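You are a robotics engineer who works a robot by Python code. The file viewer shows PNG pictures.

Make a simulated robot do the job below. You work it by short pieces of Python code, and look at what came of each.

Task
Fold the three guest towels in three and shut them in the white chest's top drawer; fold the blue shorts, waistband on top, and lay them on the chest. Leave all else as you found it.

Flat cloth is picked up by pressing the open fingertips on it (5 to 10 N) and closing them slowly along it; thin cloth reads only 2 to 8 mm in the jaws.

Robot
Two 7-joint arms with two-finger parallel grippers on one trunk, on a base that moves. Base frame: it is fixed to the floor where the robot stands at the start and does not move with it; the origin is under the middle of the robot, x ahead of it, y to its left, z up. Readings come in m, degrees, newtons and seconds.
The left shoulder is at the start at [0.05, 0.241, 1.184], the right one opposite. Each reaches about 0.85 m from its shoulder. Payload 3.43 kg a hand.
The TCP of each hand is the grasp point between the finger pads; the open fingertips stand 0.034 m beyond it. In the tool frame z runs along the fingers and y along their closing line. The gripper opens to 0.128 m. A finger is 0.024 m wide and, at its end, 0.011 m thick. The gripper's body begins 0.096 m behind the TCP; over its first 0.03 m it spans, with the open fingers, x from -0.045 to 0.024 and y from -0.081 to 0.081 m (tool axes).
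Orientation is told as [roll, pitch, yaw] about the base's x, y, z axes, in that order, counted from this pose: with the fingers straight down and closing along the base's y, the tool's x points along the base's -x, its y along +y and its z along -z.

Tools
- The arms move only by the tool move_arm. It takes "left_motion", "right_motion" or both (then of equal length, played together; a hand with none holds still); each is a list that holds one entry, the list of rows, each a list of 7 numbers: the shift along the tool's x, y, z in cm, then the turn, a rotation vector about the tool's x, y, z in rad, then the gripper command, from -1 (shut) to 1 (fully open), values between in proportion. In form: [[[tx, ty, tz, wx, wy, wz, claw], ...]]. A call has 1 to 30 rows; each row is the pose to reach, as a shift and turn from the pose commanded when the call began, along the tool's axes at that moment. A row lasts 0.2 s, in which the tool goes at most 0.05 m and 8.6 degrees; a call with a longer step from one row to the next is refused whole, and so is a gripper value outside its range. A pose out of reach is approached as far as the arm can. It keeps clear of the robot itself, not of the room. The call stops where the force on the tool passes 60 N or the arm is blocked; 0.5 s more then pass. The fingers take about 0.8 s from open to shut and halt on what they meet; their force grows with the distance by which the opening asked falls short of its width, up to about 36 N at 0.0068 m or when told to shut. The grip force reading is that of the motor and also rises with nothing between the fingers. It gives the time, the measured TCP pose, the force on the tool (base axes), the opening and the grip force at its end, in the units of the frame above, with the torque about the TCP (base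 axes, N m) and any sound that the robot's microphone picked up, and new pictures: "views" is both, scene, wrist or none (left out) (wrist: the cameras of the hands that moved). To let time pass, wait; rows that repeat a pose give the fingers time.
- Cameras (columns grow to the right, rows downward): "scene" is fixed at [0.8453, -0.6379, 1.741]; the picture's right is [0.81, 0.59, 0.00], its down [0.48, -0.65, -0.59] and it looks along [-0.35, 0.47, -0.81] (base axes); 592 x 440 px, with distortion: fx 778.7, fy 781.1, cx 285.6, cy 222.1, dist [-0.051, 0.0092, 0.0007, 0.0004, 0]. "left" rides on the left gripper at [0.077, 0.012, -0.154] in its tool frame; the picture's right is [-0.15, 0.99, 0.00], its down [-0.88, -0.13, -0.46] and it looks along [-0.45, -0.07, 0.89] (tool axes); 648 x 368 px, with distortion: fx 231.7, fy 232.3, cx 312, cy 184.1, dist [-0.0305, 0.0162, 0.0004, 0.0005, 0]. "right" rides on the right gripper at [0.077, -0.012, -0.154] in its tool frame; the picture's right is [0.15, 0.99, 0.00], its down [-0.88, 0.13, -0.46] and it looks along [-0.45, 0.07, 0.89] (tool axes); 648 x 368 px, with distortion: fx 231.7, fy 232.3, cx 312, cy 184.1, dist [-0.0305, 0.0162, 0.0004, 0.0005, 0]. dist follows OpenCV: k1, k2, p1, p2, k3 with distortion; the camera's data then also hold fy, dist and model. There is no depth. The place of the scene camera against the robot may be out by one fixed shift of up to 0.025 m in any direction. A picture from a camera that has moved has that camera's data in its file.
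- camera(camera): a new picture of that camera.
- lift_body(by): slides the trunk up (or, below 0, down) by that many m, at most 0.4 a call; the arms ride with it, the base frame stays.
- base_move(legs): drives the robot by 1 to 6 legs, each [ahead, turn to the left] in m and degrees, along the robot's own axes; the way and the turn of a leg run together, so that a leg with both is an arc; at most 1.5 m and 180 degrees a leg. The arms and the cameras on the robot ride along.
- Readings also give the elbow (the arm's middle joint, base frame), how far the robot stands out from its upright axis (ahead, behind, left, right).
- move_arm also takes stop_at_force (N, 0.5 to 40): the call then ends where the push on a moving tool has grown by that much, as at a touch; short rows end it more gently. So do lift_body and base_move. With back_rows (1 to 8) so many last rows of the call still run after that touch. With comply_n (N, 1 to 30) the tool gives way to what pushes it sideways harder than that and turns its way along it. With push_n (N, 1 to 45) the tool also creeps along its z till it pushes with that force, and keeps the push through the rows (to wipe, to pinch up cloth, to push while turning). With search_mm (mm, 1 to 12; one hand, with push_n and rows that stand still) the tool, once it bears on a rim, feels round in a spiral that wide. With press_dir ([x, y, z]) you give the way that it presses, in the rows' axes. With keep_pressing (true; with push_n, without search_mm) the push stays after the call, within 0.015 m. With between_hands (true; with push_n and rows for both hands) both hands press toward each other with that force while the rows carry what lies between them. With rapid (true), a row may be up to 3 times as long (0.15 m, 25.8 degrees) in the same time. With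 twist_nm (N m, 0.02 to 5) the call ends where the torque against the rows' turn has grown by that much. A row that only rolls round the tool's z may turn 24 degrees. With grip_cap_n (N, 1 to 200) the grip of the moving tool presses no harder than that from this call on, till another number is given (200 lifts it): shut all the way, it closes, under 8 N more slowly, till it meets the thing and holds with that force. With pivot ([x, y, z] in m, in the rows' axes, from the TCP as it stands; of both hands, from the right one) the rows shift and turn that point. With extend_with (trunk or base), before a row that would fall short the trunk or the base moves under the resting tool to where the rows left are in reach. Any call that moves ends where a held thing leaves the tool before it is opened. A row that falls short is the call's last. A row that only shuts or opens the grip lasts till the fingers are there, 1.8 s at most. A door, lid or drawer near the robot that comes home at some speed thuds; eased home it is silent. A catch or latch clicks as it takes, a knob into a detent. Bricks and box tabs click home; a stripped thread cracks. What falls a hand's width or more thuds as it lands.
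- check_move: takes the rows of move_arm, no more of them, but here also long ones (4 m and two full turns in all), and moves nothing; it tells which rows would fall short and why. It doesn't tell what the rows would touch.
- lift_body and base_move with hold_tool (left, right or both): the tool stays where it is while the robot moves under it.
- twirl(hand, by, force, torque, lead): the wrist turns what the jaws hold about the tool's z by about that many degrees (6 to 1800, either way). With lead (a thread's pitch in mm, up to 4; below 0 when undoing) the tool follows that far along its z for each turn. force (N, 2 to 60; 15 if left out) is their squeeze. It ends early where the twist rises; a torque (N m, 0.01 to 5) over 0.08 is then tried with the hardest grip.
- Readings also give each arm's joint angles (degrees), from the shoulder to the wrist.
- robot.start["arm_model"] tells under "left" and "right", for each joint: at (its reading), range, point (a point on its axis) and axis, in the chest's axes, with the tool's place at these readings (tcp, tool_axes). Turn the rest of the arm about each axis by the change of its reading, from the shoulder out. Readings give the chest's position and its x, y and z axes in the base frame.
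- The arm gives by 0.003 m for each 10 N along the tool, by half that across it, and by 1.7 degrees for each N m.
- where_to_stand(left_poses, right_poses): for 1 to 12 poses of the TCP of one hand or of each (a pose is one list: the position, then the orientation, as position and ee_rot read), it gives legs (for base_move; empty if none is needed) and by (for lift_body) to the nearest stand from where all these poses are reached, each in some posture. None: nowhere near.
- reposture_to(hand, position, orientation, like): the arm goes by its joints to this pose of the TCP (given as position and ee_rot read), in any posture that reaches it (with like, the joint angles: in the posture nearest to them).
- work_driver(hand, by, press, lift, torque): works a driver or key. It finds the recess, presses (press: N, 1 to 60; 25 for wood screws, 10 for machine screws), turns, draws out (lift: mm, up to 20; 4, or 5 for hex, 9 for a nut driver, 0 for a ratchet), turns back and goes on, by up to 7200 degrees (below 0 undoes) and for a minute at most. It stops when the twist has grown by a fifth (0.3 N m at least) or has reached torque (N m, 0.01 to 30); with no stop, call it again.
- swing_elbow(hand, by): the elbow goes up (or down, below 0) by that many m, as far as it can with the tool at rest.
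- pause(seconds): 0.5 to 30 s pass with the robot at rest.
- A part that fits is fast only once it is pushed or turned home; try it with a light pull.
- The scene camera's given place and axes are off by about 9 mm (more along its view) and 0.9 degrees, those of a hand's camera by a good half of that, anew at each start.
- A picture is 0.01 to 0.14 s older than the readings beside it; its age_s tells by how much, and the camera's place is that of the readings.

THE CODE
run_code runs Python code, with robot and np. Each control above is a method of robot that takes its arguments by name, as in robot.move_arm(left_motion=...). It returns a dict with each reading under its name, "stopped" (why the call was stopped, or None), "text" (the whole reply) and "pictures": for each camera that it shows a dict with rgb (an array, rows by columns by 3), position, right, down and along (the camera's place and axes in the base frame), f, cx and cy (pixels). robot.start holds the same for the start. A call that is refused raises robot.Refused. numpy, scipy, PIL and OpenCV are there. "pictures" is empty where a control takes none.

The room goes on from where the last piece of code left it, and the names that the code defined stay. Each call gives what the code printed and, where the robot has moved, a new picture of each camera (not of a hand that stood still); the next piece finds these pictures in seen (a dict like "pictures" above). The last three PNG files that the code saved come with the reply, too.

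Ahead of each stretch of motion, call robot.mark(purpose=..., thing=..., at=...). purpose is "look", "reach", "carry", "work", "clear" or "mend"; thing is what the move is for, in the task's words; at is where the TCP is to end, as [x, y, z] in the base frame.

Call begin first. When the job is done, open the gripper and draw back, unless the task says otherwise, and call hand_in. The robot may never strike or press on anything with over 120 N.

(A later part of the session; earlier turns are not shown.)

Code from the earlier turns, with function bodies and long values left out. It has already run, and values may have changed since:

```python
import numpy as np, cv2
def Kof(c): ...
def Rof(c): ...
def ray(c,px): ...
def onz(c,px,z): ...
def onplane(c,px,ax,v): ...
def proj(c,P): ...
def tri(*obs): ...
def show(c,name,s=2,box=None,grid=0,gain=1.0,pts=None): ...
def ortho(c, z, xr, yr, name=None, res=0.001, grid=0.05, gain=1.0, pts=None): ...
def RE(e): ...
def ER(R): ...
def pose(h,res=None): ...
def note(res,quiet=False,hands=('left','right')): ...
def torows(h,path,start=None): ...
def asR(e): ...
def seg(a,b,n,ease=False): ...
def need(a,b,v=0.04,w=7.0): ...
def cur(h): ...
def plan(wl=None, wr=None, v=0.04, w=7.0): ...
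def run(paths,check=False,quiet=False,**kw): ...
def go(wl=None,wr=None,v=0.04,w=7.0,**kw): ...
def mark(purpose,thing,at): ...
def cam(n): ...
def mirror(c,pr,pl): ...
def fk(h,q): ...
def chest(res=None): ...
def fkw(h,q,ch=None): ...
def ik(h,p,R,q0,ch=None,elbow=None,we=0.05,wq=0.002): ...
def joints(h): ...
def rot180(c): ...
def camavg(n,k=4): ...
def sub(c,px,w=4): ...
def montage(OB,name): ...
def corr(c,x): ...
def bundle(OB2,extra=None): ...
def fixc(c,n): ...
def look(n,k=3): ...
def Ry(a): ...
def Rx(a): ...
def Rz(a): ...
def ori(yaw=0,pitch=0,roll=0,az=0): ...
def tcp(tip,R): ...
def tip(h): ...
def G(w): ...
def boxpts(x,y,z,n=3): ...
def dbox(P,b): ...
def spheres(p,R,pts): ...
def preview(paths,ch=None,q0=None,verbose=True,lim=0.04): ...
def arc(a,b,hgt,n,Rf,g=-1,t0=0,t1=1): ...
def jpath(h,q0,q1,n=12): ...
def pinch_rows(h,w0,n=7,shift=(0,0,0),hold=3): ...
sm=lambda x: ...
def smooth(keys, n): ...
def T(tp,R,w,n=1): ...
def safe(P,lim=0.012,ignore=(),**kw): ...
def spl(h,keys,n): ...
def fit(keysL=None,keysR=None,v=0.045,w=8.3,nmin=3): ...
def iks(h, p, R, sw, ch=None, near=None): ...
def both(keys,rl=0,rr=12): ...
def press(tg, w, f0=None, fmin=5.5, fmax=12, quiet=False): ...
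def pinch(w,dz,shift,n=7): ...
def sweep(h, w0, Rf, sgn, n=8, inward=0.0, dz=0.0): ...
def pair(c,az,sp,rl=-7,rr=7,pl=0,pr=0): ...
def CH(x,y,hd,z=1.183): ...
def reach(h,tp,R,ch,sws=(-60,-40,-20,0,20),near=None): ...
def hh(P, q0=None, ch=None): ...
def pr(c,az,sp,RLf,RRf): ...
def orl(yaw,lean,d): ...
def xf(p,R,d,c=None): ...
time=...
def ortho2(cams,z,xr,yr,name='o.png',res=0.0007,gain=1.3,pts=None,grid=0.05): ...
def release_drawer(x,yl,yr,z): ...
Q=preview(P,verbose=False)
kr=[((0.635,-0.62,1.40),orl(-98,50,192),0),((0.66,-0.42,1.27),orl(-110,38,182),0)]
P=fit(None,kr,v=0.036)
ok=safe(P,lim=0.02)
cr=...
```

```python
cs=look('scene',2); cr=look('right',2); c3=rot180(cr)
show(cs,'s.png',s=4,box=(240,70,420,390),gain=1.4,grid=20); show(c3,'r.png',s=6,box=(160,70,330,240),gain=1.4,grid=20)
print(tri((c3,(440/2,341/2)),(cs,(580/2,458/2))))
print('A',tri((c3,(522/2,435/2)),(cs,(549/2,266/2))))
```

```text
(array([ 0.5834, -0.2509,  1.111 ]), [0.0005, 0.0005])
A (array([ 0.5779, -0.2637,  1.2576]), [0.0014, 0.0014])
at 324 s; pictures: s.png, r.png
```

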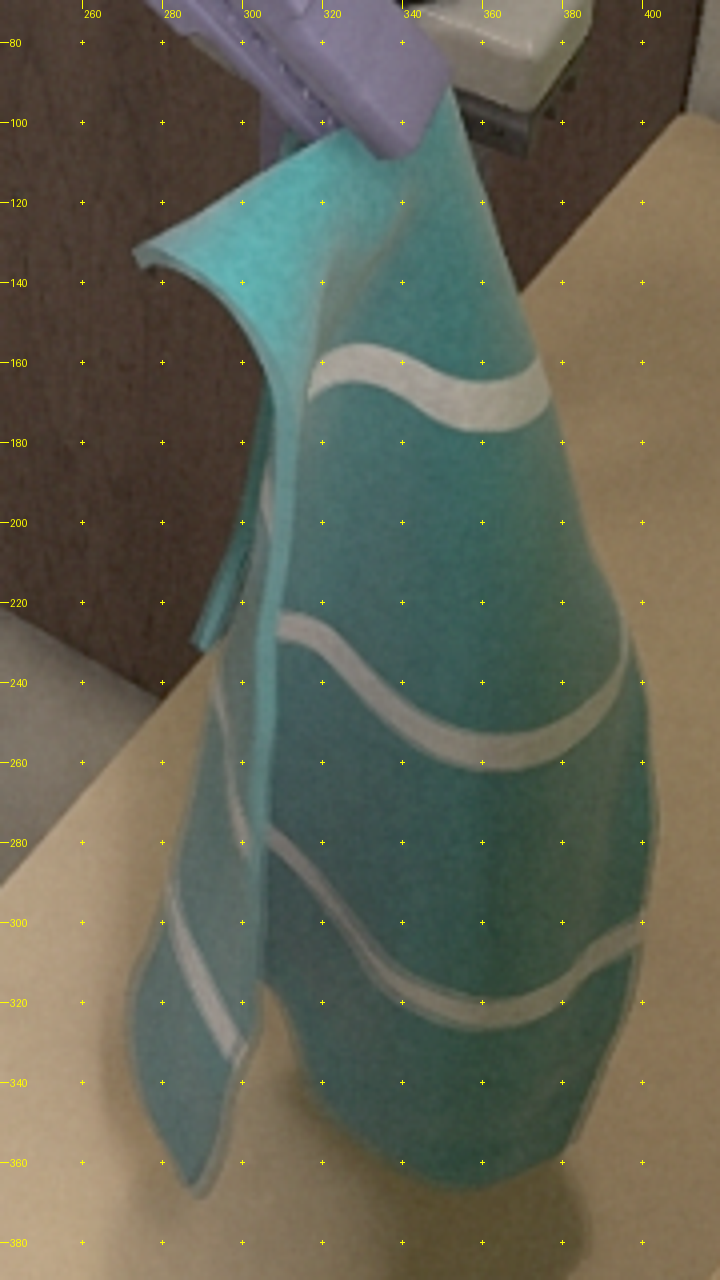

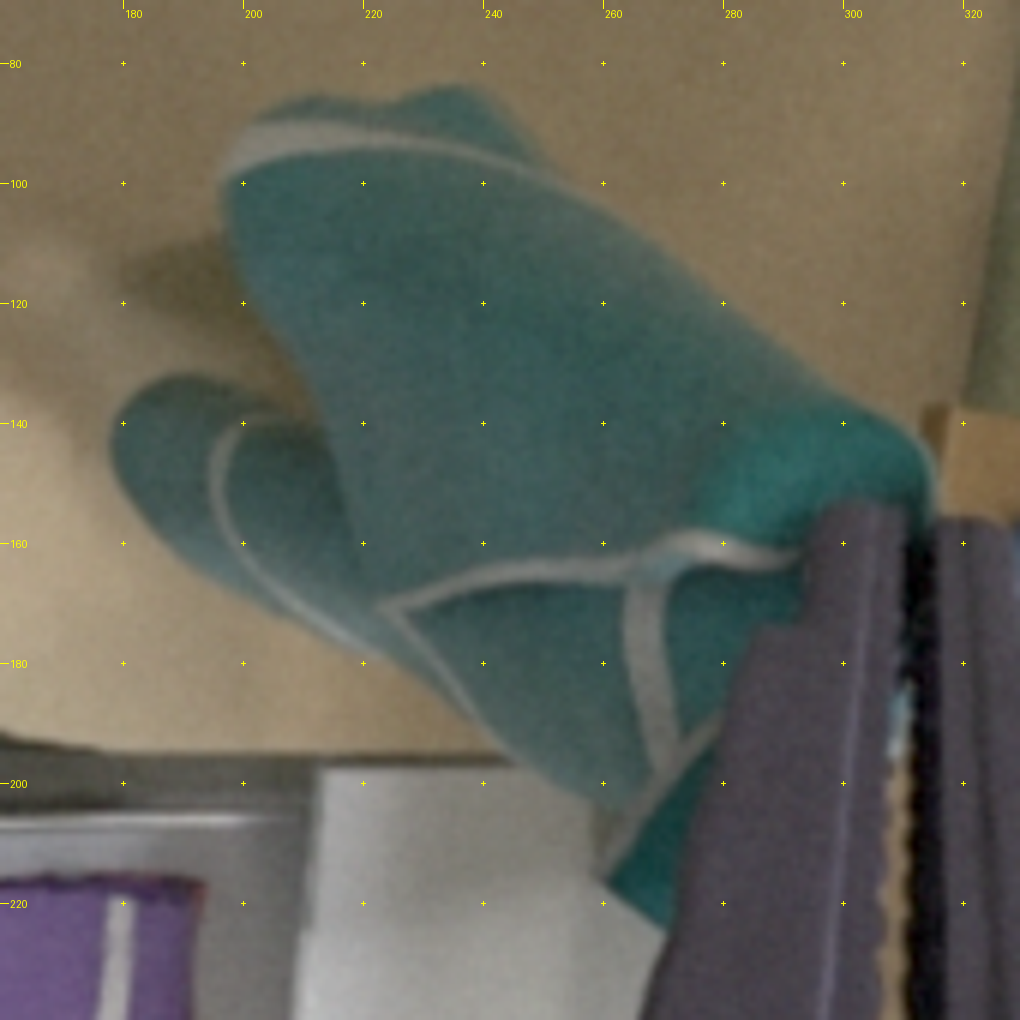

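```python
kr=[((0.48,-0.13,1.26),orl(-88,28,235),0),((0.385,-0.06,1.215),orl(-90,24,262),0),((0.388,-0.05,1.14),orl(-90,24,268),0),((0.415,-0.05,1.02),orl(-90,24,268),0),((0.425,-0.05,0.88),orl(-90,24,265),0),((0.47,-0.06,0.82),orl(-90,26,250),0),((0.58,-0.085,0.808),orl(-90,30,235),0),((0.70,-0.11,0.80),orl(-90,33,230),0)]
PR=fit(None,kr,v=0.036)['right']; n=len(PR)
L1=spl('left',[((0.52,0.13,0.90),ori(105,0),0.044),((0.60,0.19,0.90),ori(115,-4),0.044)],7)
PL=L1+[L1[-1]]*(n-7)
P={'left':PL,'right':PR}
safe(P,lim=0.012); hh(P)
Q=preview(P,verbose=False)
for i in range(0,n,3): print(i,(PR[i][0]+0.034*PR[i][1][:,2]).round(3),Q['right'][i][0].round(),Q['right'][i][1][3].round(2),Q['left'][i][1][3].round(2))
```

```text
left n 38 ikerr 0.0000 {} qend [ 92.  60. -96.  64. -87.  83. -75.] elb [0.29 0.12 1.19]
right n 38 ikerr 0.0136 {} qend [  70.   -7.  -92.   63. -130.   56.    4.] elb [ 0.56 -0.52  1.08]
right hand would fall short: row 7, 8, 9, 10, 11, 12, 13, 14, 15, 16, 17, 18, 19, 20, 21, 22, 23, 24, 25, 26, 27, 28, 29, 30 (row 7: the arm would meet the robot's body; short by 0.019 m and 2.0 degrees; another posture of the arm reaches the last pose; with extend_with the robot looks for a place from which the rows are in reach)
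NOT OK
hand-hand (0.038, 'up', 'body', 17)
0 [ 0.6   -0.208  1.269] [129.  -0. -74.  80. -88.  97.   3.] [ 0.53 -0.56  1.38] [0.18 0.14 1.18]
3 [ 0.559 -0.183  1.268] [129.  -5. -71.  76. -85.  97.   7.] [ 0.51 -0.54  1.38] [0.23 0.14 1.19]
6 [ 0.511 -0.151  1.264] [130. -11. -68.  71. -81.  96.  11.] [ 0.5  -0.51  1.38] [0.29 0.12 1.19]
9 [ 0.454 -0.112  1.255] [130. -18. -66.  65. -78.  94.  15.] [ 0.48 -0.48  1.37] [0.29 0.12 1.19]
12 [ 0.391 -0.068  1.228] [149. -21. -90.  62. -41.  73.  11.] [ 0.41 -0.48  1.42] [0.29 0.12 1.19]
15 [ 0.387 -0.05   1.153] [138. -21. -90.  71. -50.  64.  17.] [ 0.45 -0.47  1.39] [0.29 0.12 1.19]
18 [ 0.408 -0.05   1.053] [118. -21. -90.  79. -73.  62.  26.] [ 0.51 -0.46  1.31] [0.29 0.12 1.19]
21 [ 0.419 -0.05   0.95 ] [  93.  -21.  -90.   83. -100.   68.   30.] [ 0.54 -0.45  1.2 ] [0.29 0.12 1.19]
24 [ 0.431 -0.051  0.861] [  72.  -21.  -90.   81. -122.   73.   27.] [ 0.53 -0.45  1.09] [0.29 0.12 1.19]
27 [ 0.486 -0.064  0.817] [  66.  -19.  -93.   77. -132.   71.   23.] [ 0.53 -0.46  1.07] [0.29 0.12 1.19]
30 [ 0.559 -0.08   0.81 ] [  68.  -14.  -93.   76. -134.   67.   20.] [ 0.54 -0.49  1.07] [0.29 0.12 1.19]
33 [ 0.625 -0.095  0.804] [  69.  -10.  -93.   71. -133.   63.   13.] [ 0.56 -0.5   1.07] [0.29 0.12 1.19]
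36 [ 0.683 -0.107  0.801] [  70.   -7.  -92.   65. -131.   57.    6.] [ 0.56 -0.51  1.08] [0.29 0.12 1.19]
at 326 s; pictures: scene
```

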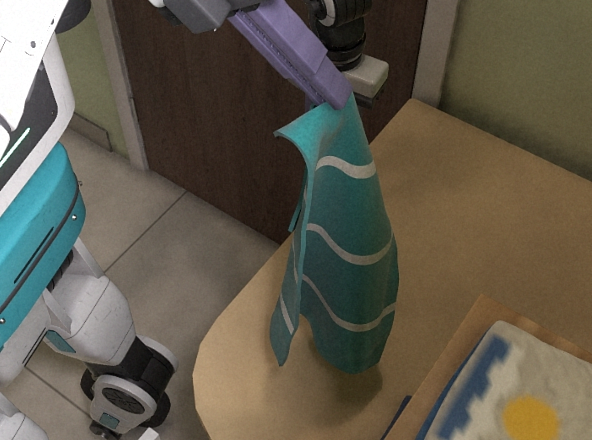

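```python
kr=[((0.618,-0.22,1.255),orl(-140,24,215),0),((0.625,-0.225,1.243),orl(-190,14,225),0),((0.63,-0.23,1.238),orl(-228,9,235),0)]
RLg=orl(120,55,120)
kl=[((0.50,0.03,0.97),orl(102,15,120),0.05),((0.55,-0.03,1.08),orl(112,38,120),0.05),((0.58,-0.085,1.145),RLg,0.05)]
P=fit(kl,kr,v=0.036,w=8.3)
ok=safe(P,lim=0.015); d=hh(P)
if ok and d>0.03:
    mark('reach','teal guest towel',P['left'][-1][0])
    r=run(P); time.sleep(1.8)
    cs=look('scene',1); cr=look('right',1); cl=look('left',1)
    show(cs,'s.png',s=2,gain=1.2); show(rot180(cr),'r.png',s=2,gain=1.2); show(rot180(cl),'l.png',s=2,gain=1.2)
```

```text
left n 22 ikerr 0.0000 {} qend [103.  79. -83. 102. -42.  71. -50.] elb [0.19 0.14 1.2 ]
right n 22 ikerr 0.0000 {} qend [126. -10. -80.  42. -70. 109. 121.] elb [ 0.52 -0.51  1.36]
OK
hand-hand (0.178, 'body', 'body', 16)
t 333.0 stopped: None
  left [0.5664, -0.0607, 1.1642] [0.5, 54.8, 120.7] F [0.7, -1.2, -2.8] w 0.0499 gf 0.2 el [0.188, 0.138, 1.201]
  right [0.6268, -0.2341, 1.2717] [-8.8, -2.1, 132.3] F [-2.0, 2.1, 0.1] w 0.0031 gf 35.9 el [0.519, -0.514, 1.361]
  > left joints allow a turn about the tool's z of: [120.0, -220.0]
  > right joints allow a turn about the tool's z of: [50.0, -290.0]
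  > stops so far: 1
at 335 s; pictures: scene, right, left, s.png, r.png, l.png
```

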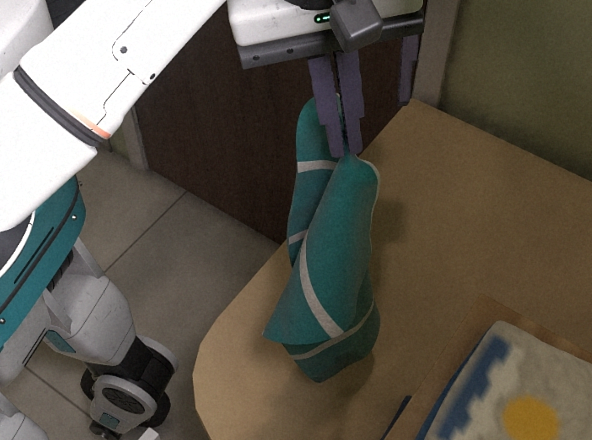

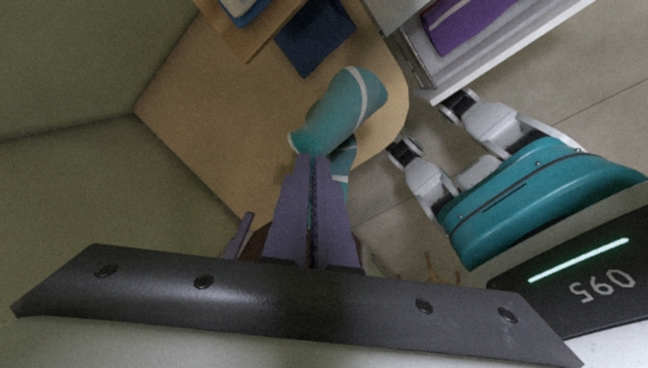

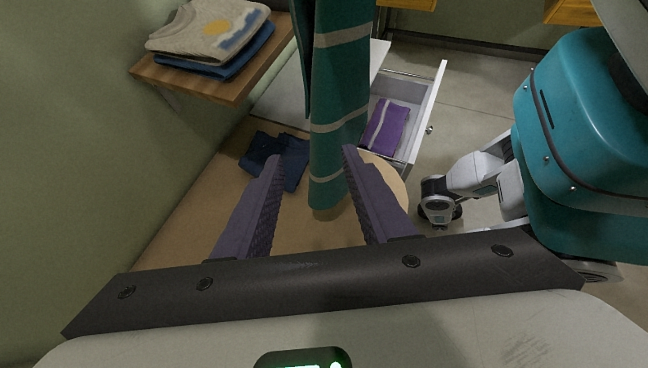

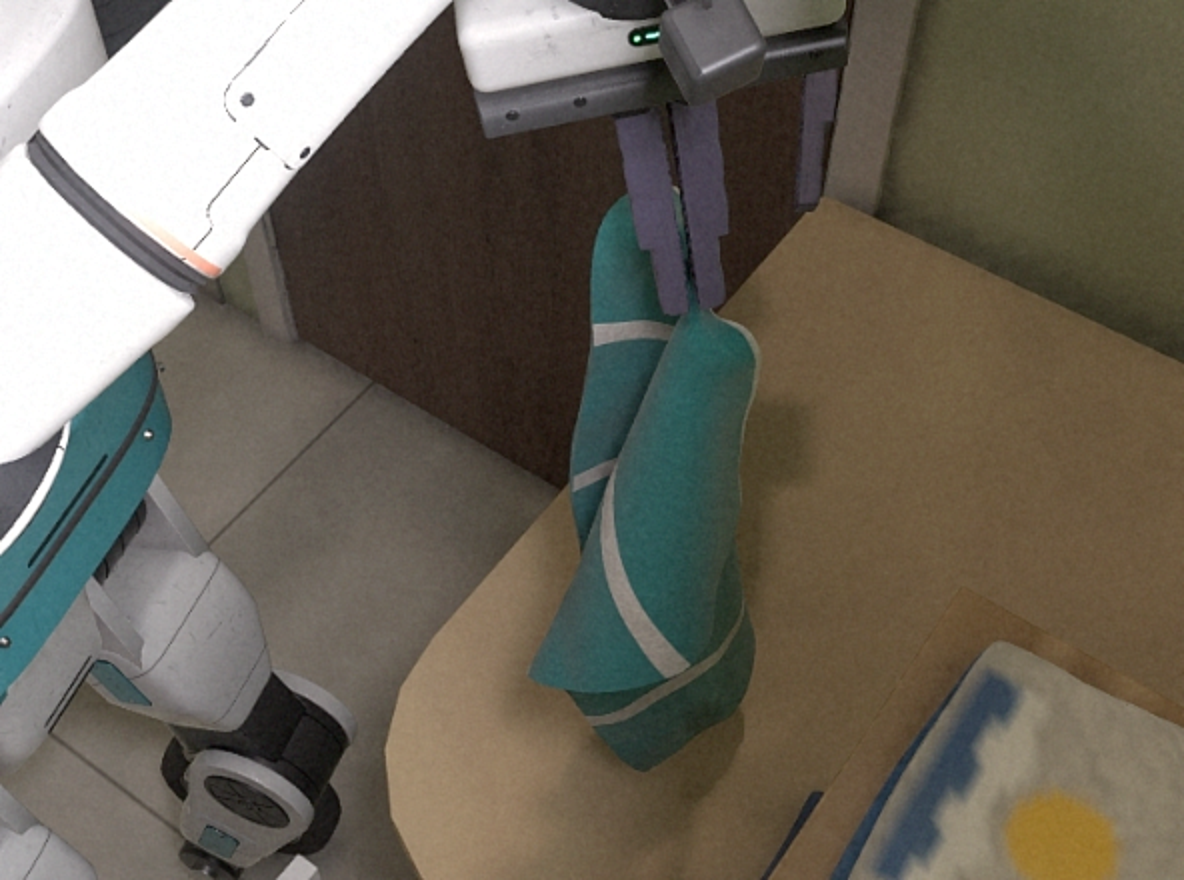

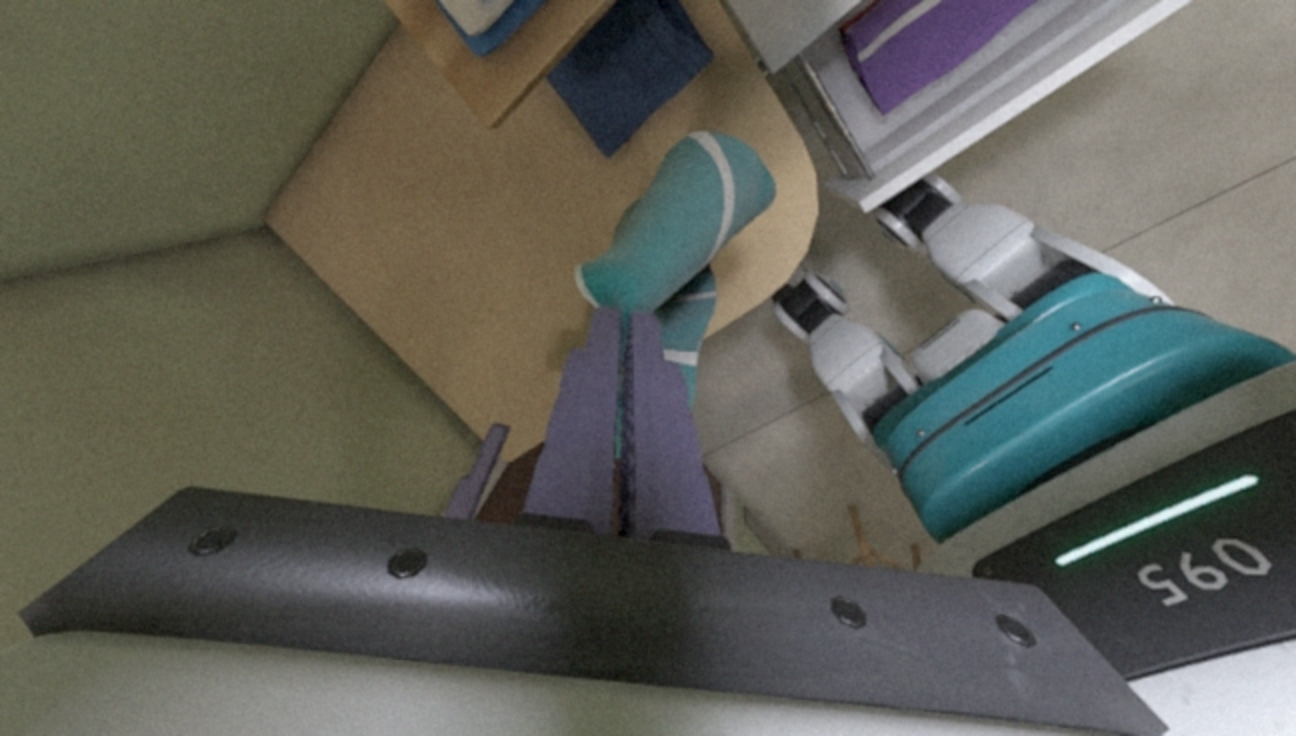

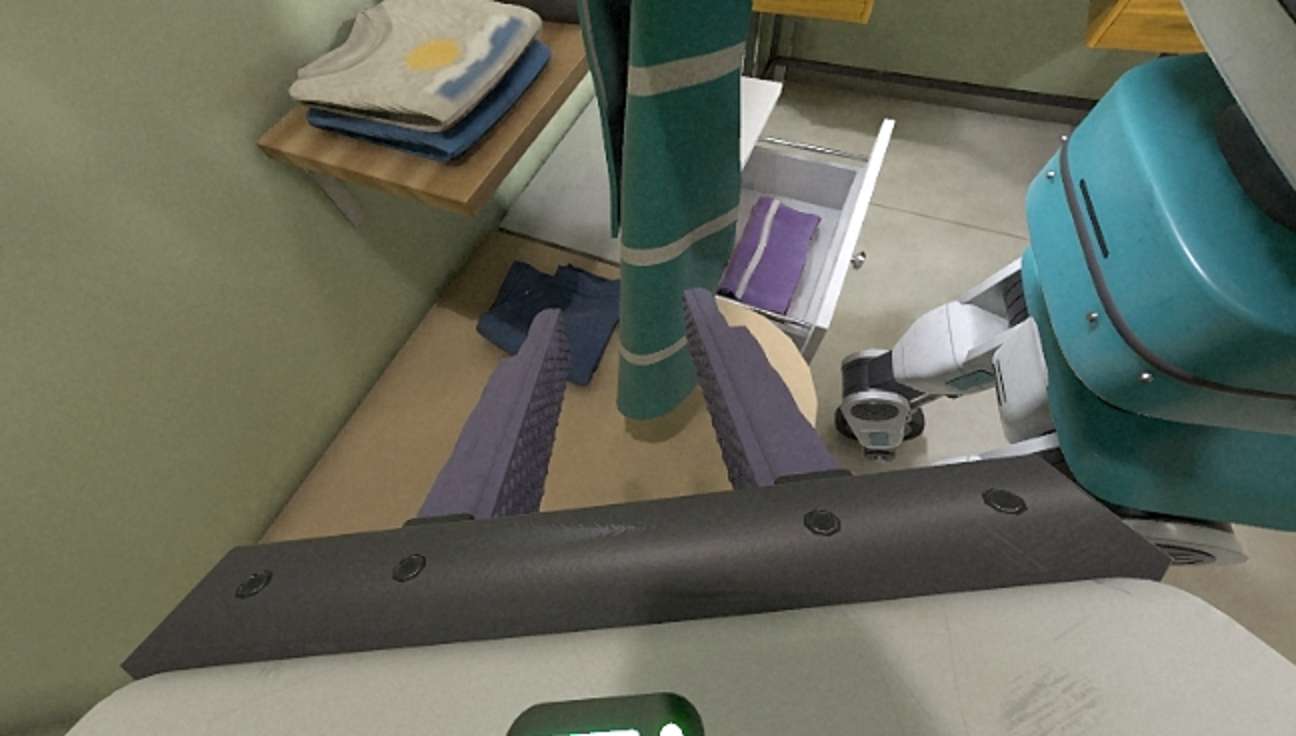

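```python
cs=look('scene',1); cl=look('left',1); cr=look('right',1); c4=rot180(cl)
show(cs,'s.png',s=5,box=(250,130,420,390),gain=1.7,grid=20); show(c4,'l.png',s=6,box=(260,0,400,220),gain=2.0,grid=20)
print(tri((c4,(613/2,237/2)),(cs,(741/2,535/2))))
def epi(ca,px,cb,zs=np.arange(0.95,1.25,0.03)):
    for z in zs:
        p=onz(ca,px,z); print(round(z,2),p.round(3),proj(cb,p[None])[0].round(1))
epi(c4,(613/2,237/2),cs)
```

```text
(array([ 0.6555, -0.2047,  1.0477]), [0.0, 0.0])
0.95 [ 0.707 -0.283  0.95 ] [365.  389.1]
0.98 [ 0.691 -0.259  0.98 ] [366.7 352.6]
1.01 [ 0.675 -0.235  1.01 ] [368.4 315.3]
1.04 [ 0.66  -0.211  1.04 ] [370.1 277.3]
1.07 [ 0.644 -0.187  1.07 ] [371.9 238.7]
1.1 [ 0.628 -0.163  1.1  ] [373.6 199.3]
1.13 [ 0.612 -0.139  1.13 ] [375.3 159.3]
1.16 [ 0.597 -0.115  1.16 ] [377.1 118.6]
1.19 [ 0.581 -0.091  1.19 ] [378.9  77.3]
1.22 [ 0.565 -0.067  1.22 ] [380.6  35.3]
1.25 [ 0.549 -0.043  1.25 ] [382.4  -7.2]
at 335 s; pictures: s.png, l.png
```

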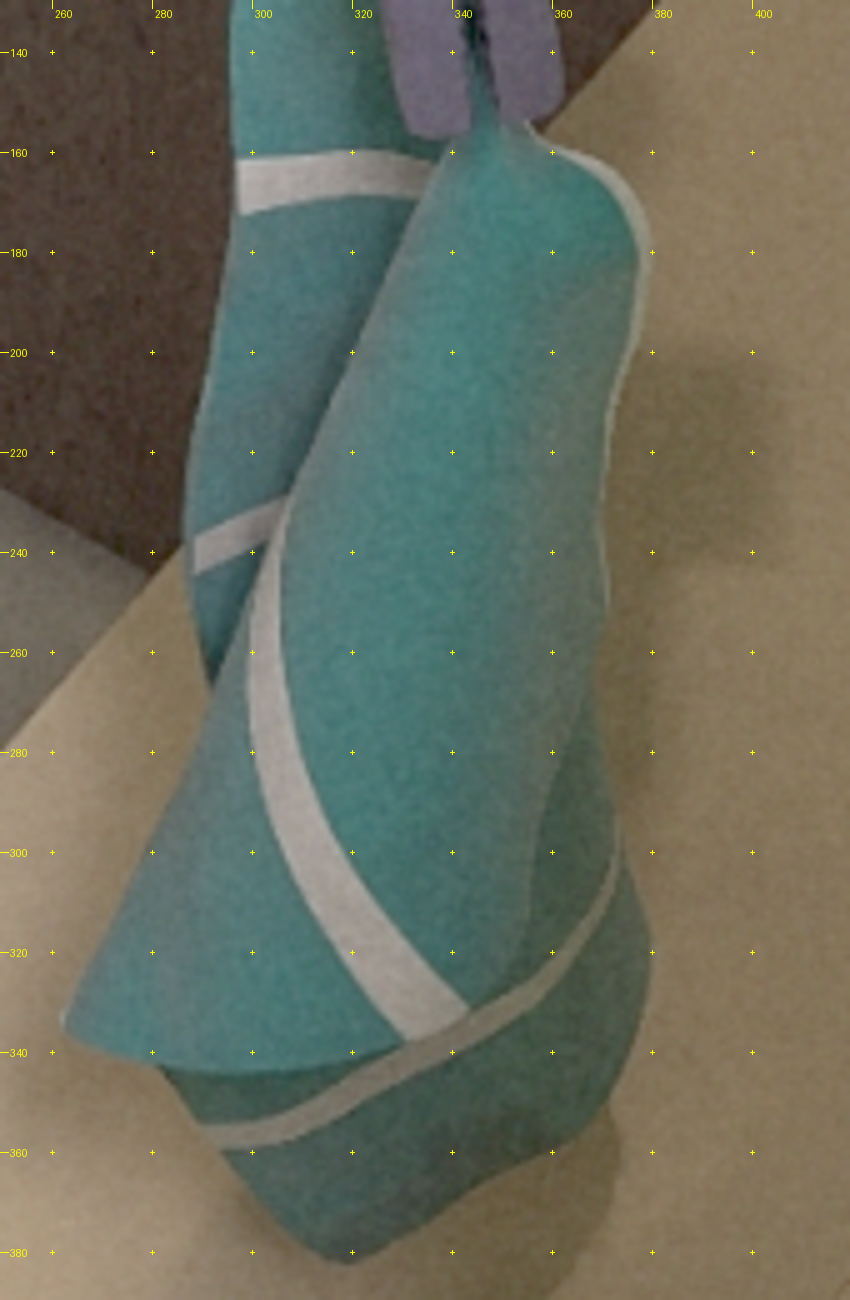

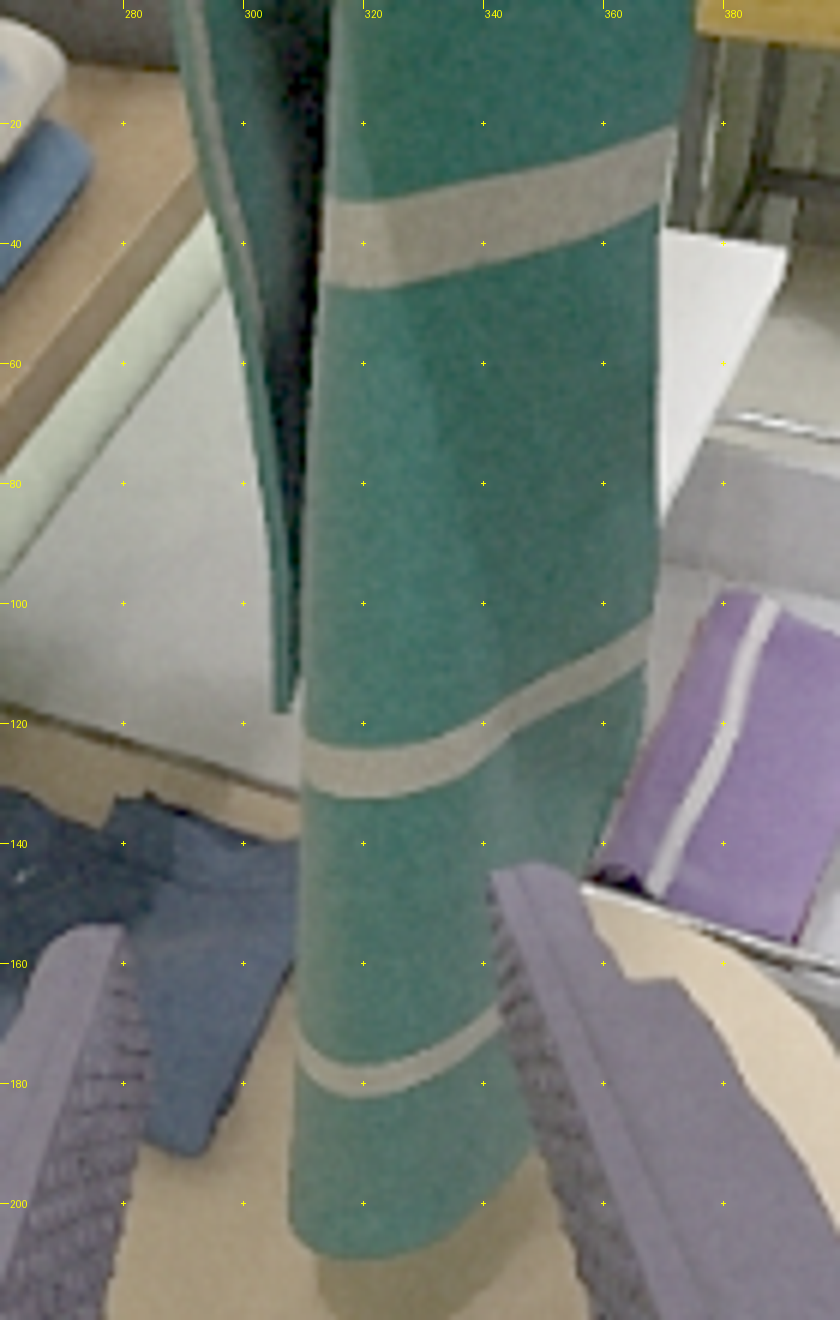

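```python
def ray(c,px):
    a=onz(c,px,1.0); o=np.array(c['position']); d=a-o; return o,d/np.linalg.norm(d)
def onsphere(c,px,ctr,rad):
    o,d=ray(c,px); b=(ctr-o)@d; q=b*b-((ctr-o)@(ctr-o)-rad*rad)
    return [(o+d*(b+s*np.sqrt(max(q,0)))).round(3) for s in (-1,1)],q
B,e=tri((c4,(306.5,118)),(cs,(371,251))); print(B,e)
print('stripe end',onsphere(cs,(337,335),B,0.098))
print('edge mid',onsphere(cs,(357,295),B,0.05))
c5=rot180(cr)
print('bulge',tri((c5,(578/2,275/2)),(cs,(378.5,180))))
for px in [(290,0),(294,20),(298,40),(301.5,60),(305,85)]:
    o,d=ray(c4,px); print(px,[(o+d*((y-o[1])/d[1])).round(3).tolist() for y in (-0.195,-0.21,-0.225)],[proj(cs,(o+d*((y-o[1])/d[1]))[None])[0].round().tolist() for y in (-0.195,-0.21,-0.225)])
print('loop',tri((c4,(368,106)),(cs,(288,241))),tri((c4,(371,27)),(cs,(297,166))))
show(c5,'r.png',s=7,box=(270,50,400,220),gain=1.5,grid=20,pts=None)
```

```text
Traceback (most recent call last):
  File "code134", line 2, in ray
    a=onz(c,px,1.0); o=np.array(c['position']); d=a-o; return o,d/np.linalg.norm(d)
  File "code134", line 2, in ray
    a=onz(c,px,1.0); o=np.array(c['position']); d=a-o; return o,d/np.linalg.norm(d)
  File "code134", line 2, in ray
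    a=onz(c,px,1.0); o=np.array(c['position']); d=a-o; return o,d/np.linalg.norm(d)
RecursionError: maximum recursion depth exceeded
at 335 s; pictures: none, as the robot has not moved
```

```python
_ns={}; exec(open('lib.py').read(),_ns); ray=_ns['ray']
def ray2(c,px):
    a=onz(c,px,1.0); o=np.array(c['position']); d=a-o; return o,d/np.linalg.norm(d)
def onsphere(c,px,ctr,rad):
    o,d=ray2(c,px); b=(ctr-o)@d; q=b*b-((ctr-o)@(ctr-o)-rad*rad)
    return [(o+d*(b+s*np.sqrt(max(q,0)))).round(3) for s in (-1,1)],q
B,e=tri((c4,(306.5,118)),(cs,(371,251))); print(B,e)
print('stripe end',onsphere(cs,(337,335),B,0.098))
print('edge mid',onsphere(cs,(357,295),B,0.05))
c5=rot180(cr)
print('bulge',tri((c5,(578/2,275/2)),(cs,(378.5,180))))
for px in [(290,0),(294,20),(298,40),(301.5,60),(305,85)]:
    o,d=ray2(c4,px); print(px,[(o+d*((y-o[1])/d[1])).round(3).tolist() for y in (-0.195,-0.21,-0.225)],[proj(cs,(o+d*((y-o[1])/d[1]))[None])[0].round().tolist() for y in (-0.195,-0.21,-0.225)])
print('loop',tri((c4,(368,106)),(cs,(288,241))),tri((c4,(371,27)),(cs,(297,166))))
show(c5,'r.png',s=7,box=(270,50,400,220),gain=1.5,grid=20,pts=None)
```

```text
[ 0.6489 -0.1949  1.0611] [0.0001, 0.0001]
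stripe end ([array([ 0.669, -0.289,  1.041]), array([ 0.657, -0.266,  0.994])], np.float64(0.0007163712398262634))
edge mid ([array([ 0.662, -0.241,  1.048]), array([ 0.656, -0.229,  1.025])], np.float64(0.00017496005814265914))
bulge (array([ 0.658 , -0.2228,  1.2116]), [0.0001, 0.0001])
(290, 0) [[0.644, -0.195, 1.21], [0.654, -0.21, 1.202], [0.663, -0.225, 1.195]] [[381.0, 155.0], [381.0, 175.0], [380.0, 196.0]]
(294, 20) [[0.643, -0.195, 1.194], [0.653, -0.21, 1.185], [0.662, -0.225, 1.176]] [[379.0, 166.0], [378.0, 187.0], [378.0, 209.0]]
(298, 40) [[0.643, -0.195, 1.175], [0.652, -0.21, 1.165], [0.661, -0.225, 1.155]] [[376.0, 179.0], [375.0, 200.0], [374.0, 222.0]]
(301.5, 60) [[0.642, -0.195, 1.153], [0.651, -0.21, 1.141], [0.661, -0.225, 1.129]] [[374.0, 193.0], [373.0, 215.0], [372.0, 238.0]]
(305, 85) [[0.643, -0.195, 1.12], [0.652, -0.21, 1.106], [0.661, -0.225, 1.091]] [[371.0, 214.0], [370.0, 237.0], [369.0, 260.0]]
loop (array([ 0.5728, -0.2387,  1.0676]), [0.0002, 0.0002]) (array([ 0.5766, -0.2276,  1.1792]), [0.0012, 0.0012])
at 335 s; pictures: r.png
```

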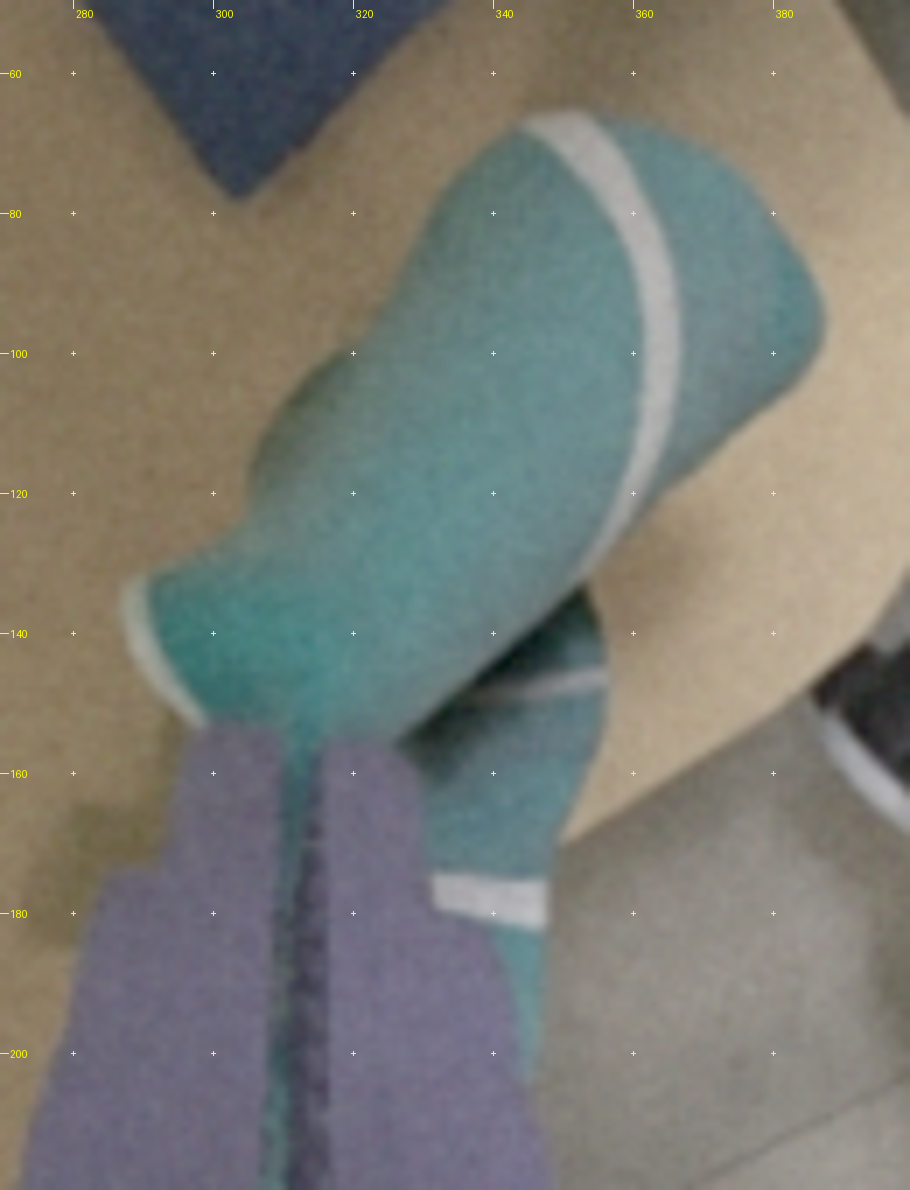

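```python
RLg=orl(102,76,102); fdir=RLg[:,2]; nrm=np.array([0.978,0.208,0]); Hm=np.array([0.651,-0.206,1.115]); wg=0.036
pre=Hm+0.011*nrm-0.03*fdir
P=fit([((0.632,-0.11,1.138),orl(108,68,108),0.04),(pre,RLg,wg)],None,v=0.03)
if safe(P,lim=0.015):
    mark('reach','teal guest towel',P['left'][-1][0])
    r=run(P)
    cs=look('scene',1); cl=look('left',1); c4=rot180(cl); cr=look('right',1)
    show(cs,'s.png',s=4,box=(250,100,450,390),gain=1.6,grid=20); show(c4,'l.png',s=4,box=(200,0,440,260),gain=1.8,grid=20,pts=None); show(rot180(cr),'r.png',s=4,box=(200,40,420,260),gain=1.5)
```

```text
left n 6 ikerr 0.0000 {} qend [ 84.  57. -80.  81. -21.  70. -80.] elb [0.3  0.11 1.17]
OK
t 337.0 stopped: None
  left [0.648, -0.1433, 1.1313] [-0.5, 76.1, 101.4] F [-1.0, 0.6, -3.0] w 0.0371 gf 0.1 el [0.303, 0.114, 1.17]
  > left joints allow a turn about the tool's z of: [100.0, -280.0]
  > stops so far: 1
at 338 s; pictures: scene, left, s.png, l.png, r.png
```

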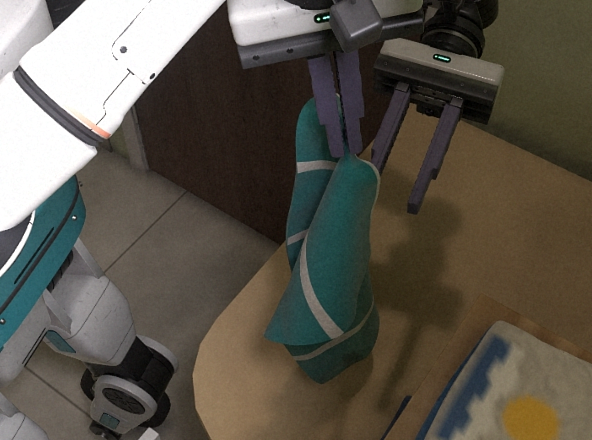

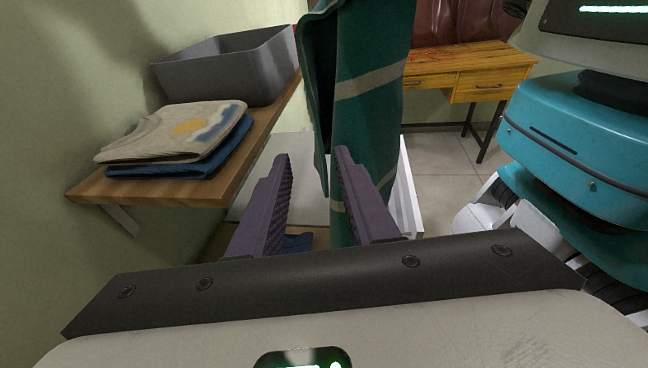

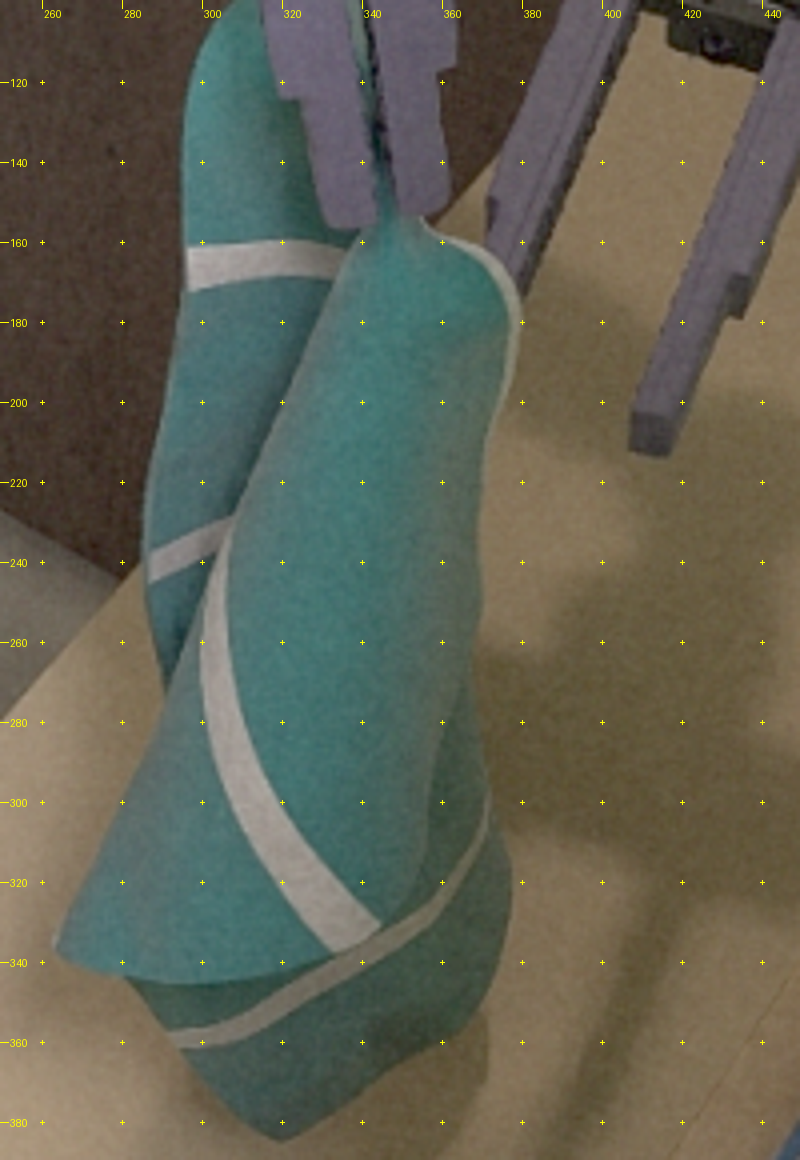

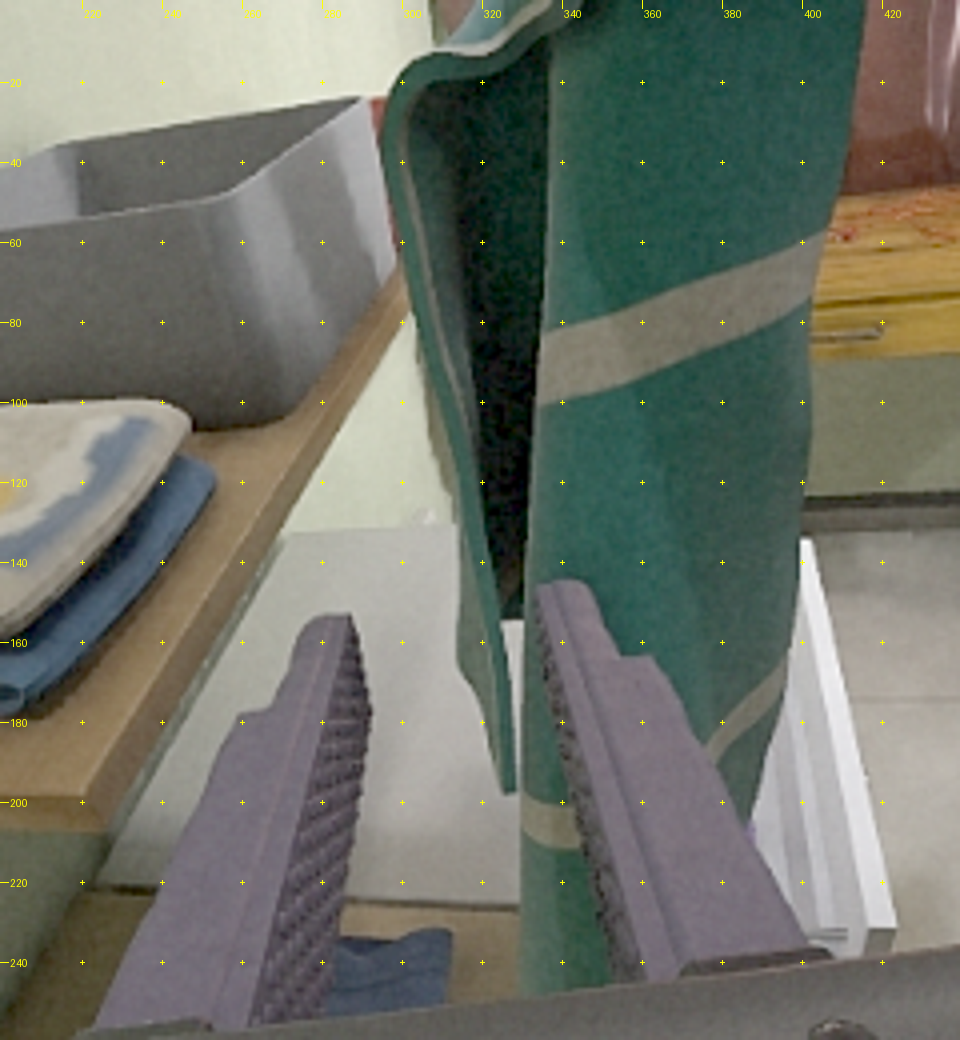

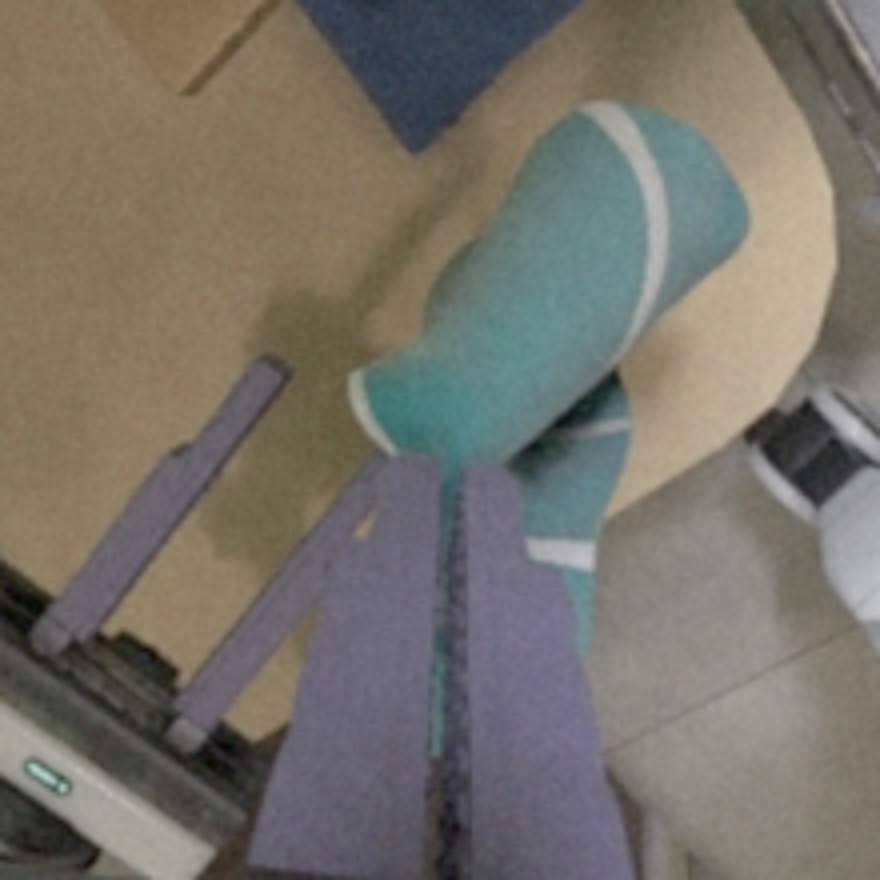

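```python
B2,e=tri((c4,(326.5,197)),(cs,(370,251))); print(B2,e)
p,R=pose('left'); tp=tip('left'); pts=[]
for adv in (0,0.03,0.06):
    for sy in (-1,1):
        for sx in (-1,1):
            q=tp+adv*R[:,2]+sy*R[:,1]*0.0185+sx*R[:,0]*0.011; pts.append(q); print(adv,sy,sx,q.round(3),proj(c4,q[None])[0].round(1))
for px in [(318,115),(322,138),(325,165)]:
    o,d=ray2(c4,px); print(px,[(o+d*((y-o[1])/d[1])).round(3).tolist() for y in (-0.2,-0.21)])
print(R[:,1])
```

```text
[ 0.6487 -0.1953  1.061 ] [0.0009, 0.0009]
0 -1 -1 [ 0.672 -0.169  1.112] [292.1 176.1]
0 -1 1 [ 0.673 -0.174  1.134] [287.3 152.8]
0 1 -1 [ 0.636 -0.177  1.112] [333.5 170.5]
0 1 1 [ 0.637 -0.182  1.134] [330.9 146.6]
0.03 -1 -1 [ 0.678 -0.198  1.105] [294.  163.3]
0.03 -1 1 [ 0.679 -0.203  1.127] [289.9 142.2]
0.03 1 -1 [ 0.642 -0.205  1.105] [330.7 158.2]
0.03 1 1 [ 0.643 -0.21   1.127] [328.2 136.7]
0.06 -1 -1 [ 0.684 -0.226  1.098] [295.6 153.1]
0.06 -1 1 [ 0.685 -0.231  1.119] [292.  133.9]
0.06 1 -1 [ 0.648 -0.234  1.098] [328.5 148.5]
0.06 1 1 [ 0.649 -0.239  1.119] [326.2 128.9]
(318, 115) [[0.648, -0.2, 1.154], [0.65, -0.21, 1.149]]
(322, 138) [[0.647, -0.2, 1.132], [0.649, -0.21, 1.126]]
(325, 165) [[0.648, -0.2, 1.101], [0.65, -0.21, 1.093]]
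[-0.9786 -0.206  -0.0021]
at 338 s; pictures: none, as the robot has not moved
```

```python
def ony(c,px,y):
    o,d=ray2(c,px); return o+d*((y-o[1])/d[1])
for px in [(311,80),(315.5,100),(335,80),(333,100)]: print(px,ony(c4,px,-0.214).round(4))
hx=ony(c4,(315.5,100),-0.214)   # hem inner side at the finger's lower edge
ent=np.array([hx[0]-0.0025+0.0185+0.002,-0.214+0.004,hx[2]+0.011])  # hand centre when the tips reach the hem
print(ent)
din=np.array([0.08,-0.99,-0.1]); din/=np.linalg.norm(din)
endp=np.array([0.6635,-0.234,1.078])
wl=[T(ent-0.025*din,RLg,wg,3),T(ent+0.028*din,RLg,wg,5),T(endp,RLg,wg,7)]
P=plan(wl,None,v=0.03)
print([ (p+0.034*R[:,2]).round(3).tolist() for p,R,g in P['left']])
ok=safe(P,lim=0.015); d=hh({'left':P['left'],'right':[cur('right')]*len(P['left'])})
if ok and d>0.02:
    mark('reach','teal guest towel',P['left'][-1][0])
    r=run({'left':P['left'][:8]})
    cs=look('scene',1); cl=look('left',1); c4=rot180(cl)
    show(cs,'s.png',s=4,box=(250,100,450,390),gain=1.6,grid=20); show(c4,'l.png',s=4,box=(200,0,440,260),gain=1.8,grid=20,pts=None)
```

```text
(311, 80) [ 0.6531 -0.214   1.1785]
(315.5, 100) [ 0.6515 -0.214   1.1614]
(335, 80) [ 0.6333 -0.214   1.1768]
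(333, 100) [ 0.6363 -0.214   1.1603]
[ 0.6695 -0.21    1.1724]
[[0.659, -0.179, 1.14], [0.663, -0.182, 1.158], [0.668, -0.185, 1.175], [0.668, -0.196, 1.174], [0.669, -0.206, 1.173], [0.67, -0.217, 1.172], [0.671, -0.227, 1.171], [0.672, -0.238, 1.17], [0.671, -0.237, 1.157], [0.669, -0.237, 1.143], [0.668, -0.236, 1.13], [0.667, -0.236, 1.117], [0.666, -0.235, 1.104], [0.665, -0.235, 1.091], [0.664, -0.234, 1.078]]
left n 15 ikerr 0.0000 {} qend [ 81.  53. -84.  87. -21.  59. -83.] elb [0.32 0.11 1.15]
OK
hand-hand (0.097, 'body', 'body', 7)
t 339.7 stopped: None
  left [0.6647, -0.2059, 1.1776] [-0.5, 76.0, 101.5] F [-1.0, 0.9, -4.3] w 0.0371 gf 0.1 el [0.332, 0.101, 1.189]
  > left joints allow a turn about the tool's z of: [120.0, -280.0]
  > stops so far: 1
at 340 s; pictures: scene, left, s.png, l.png
```

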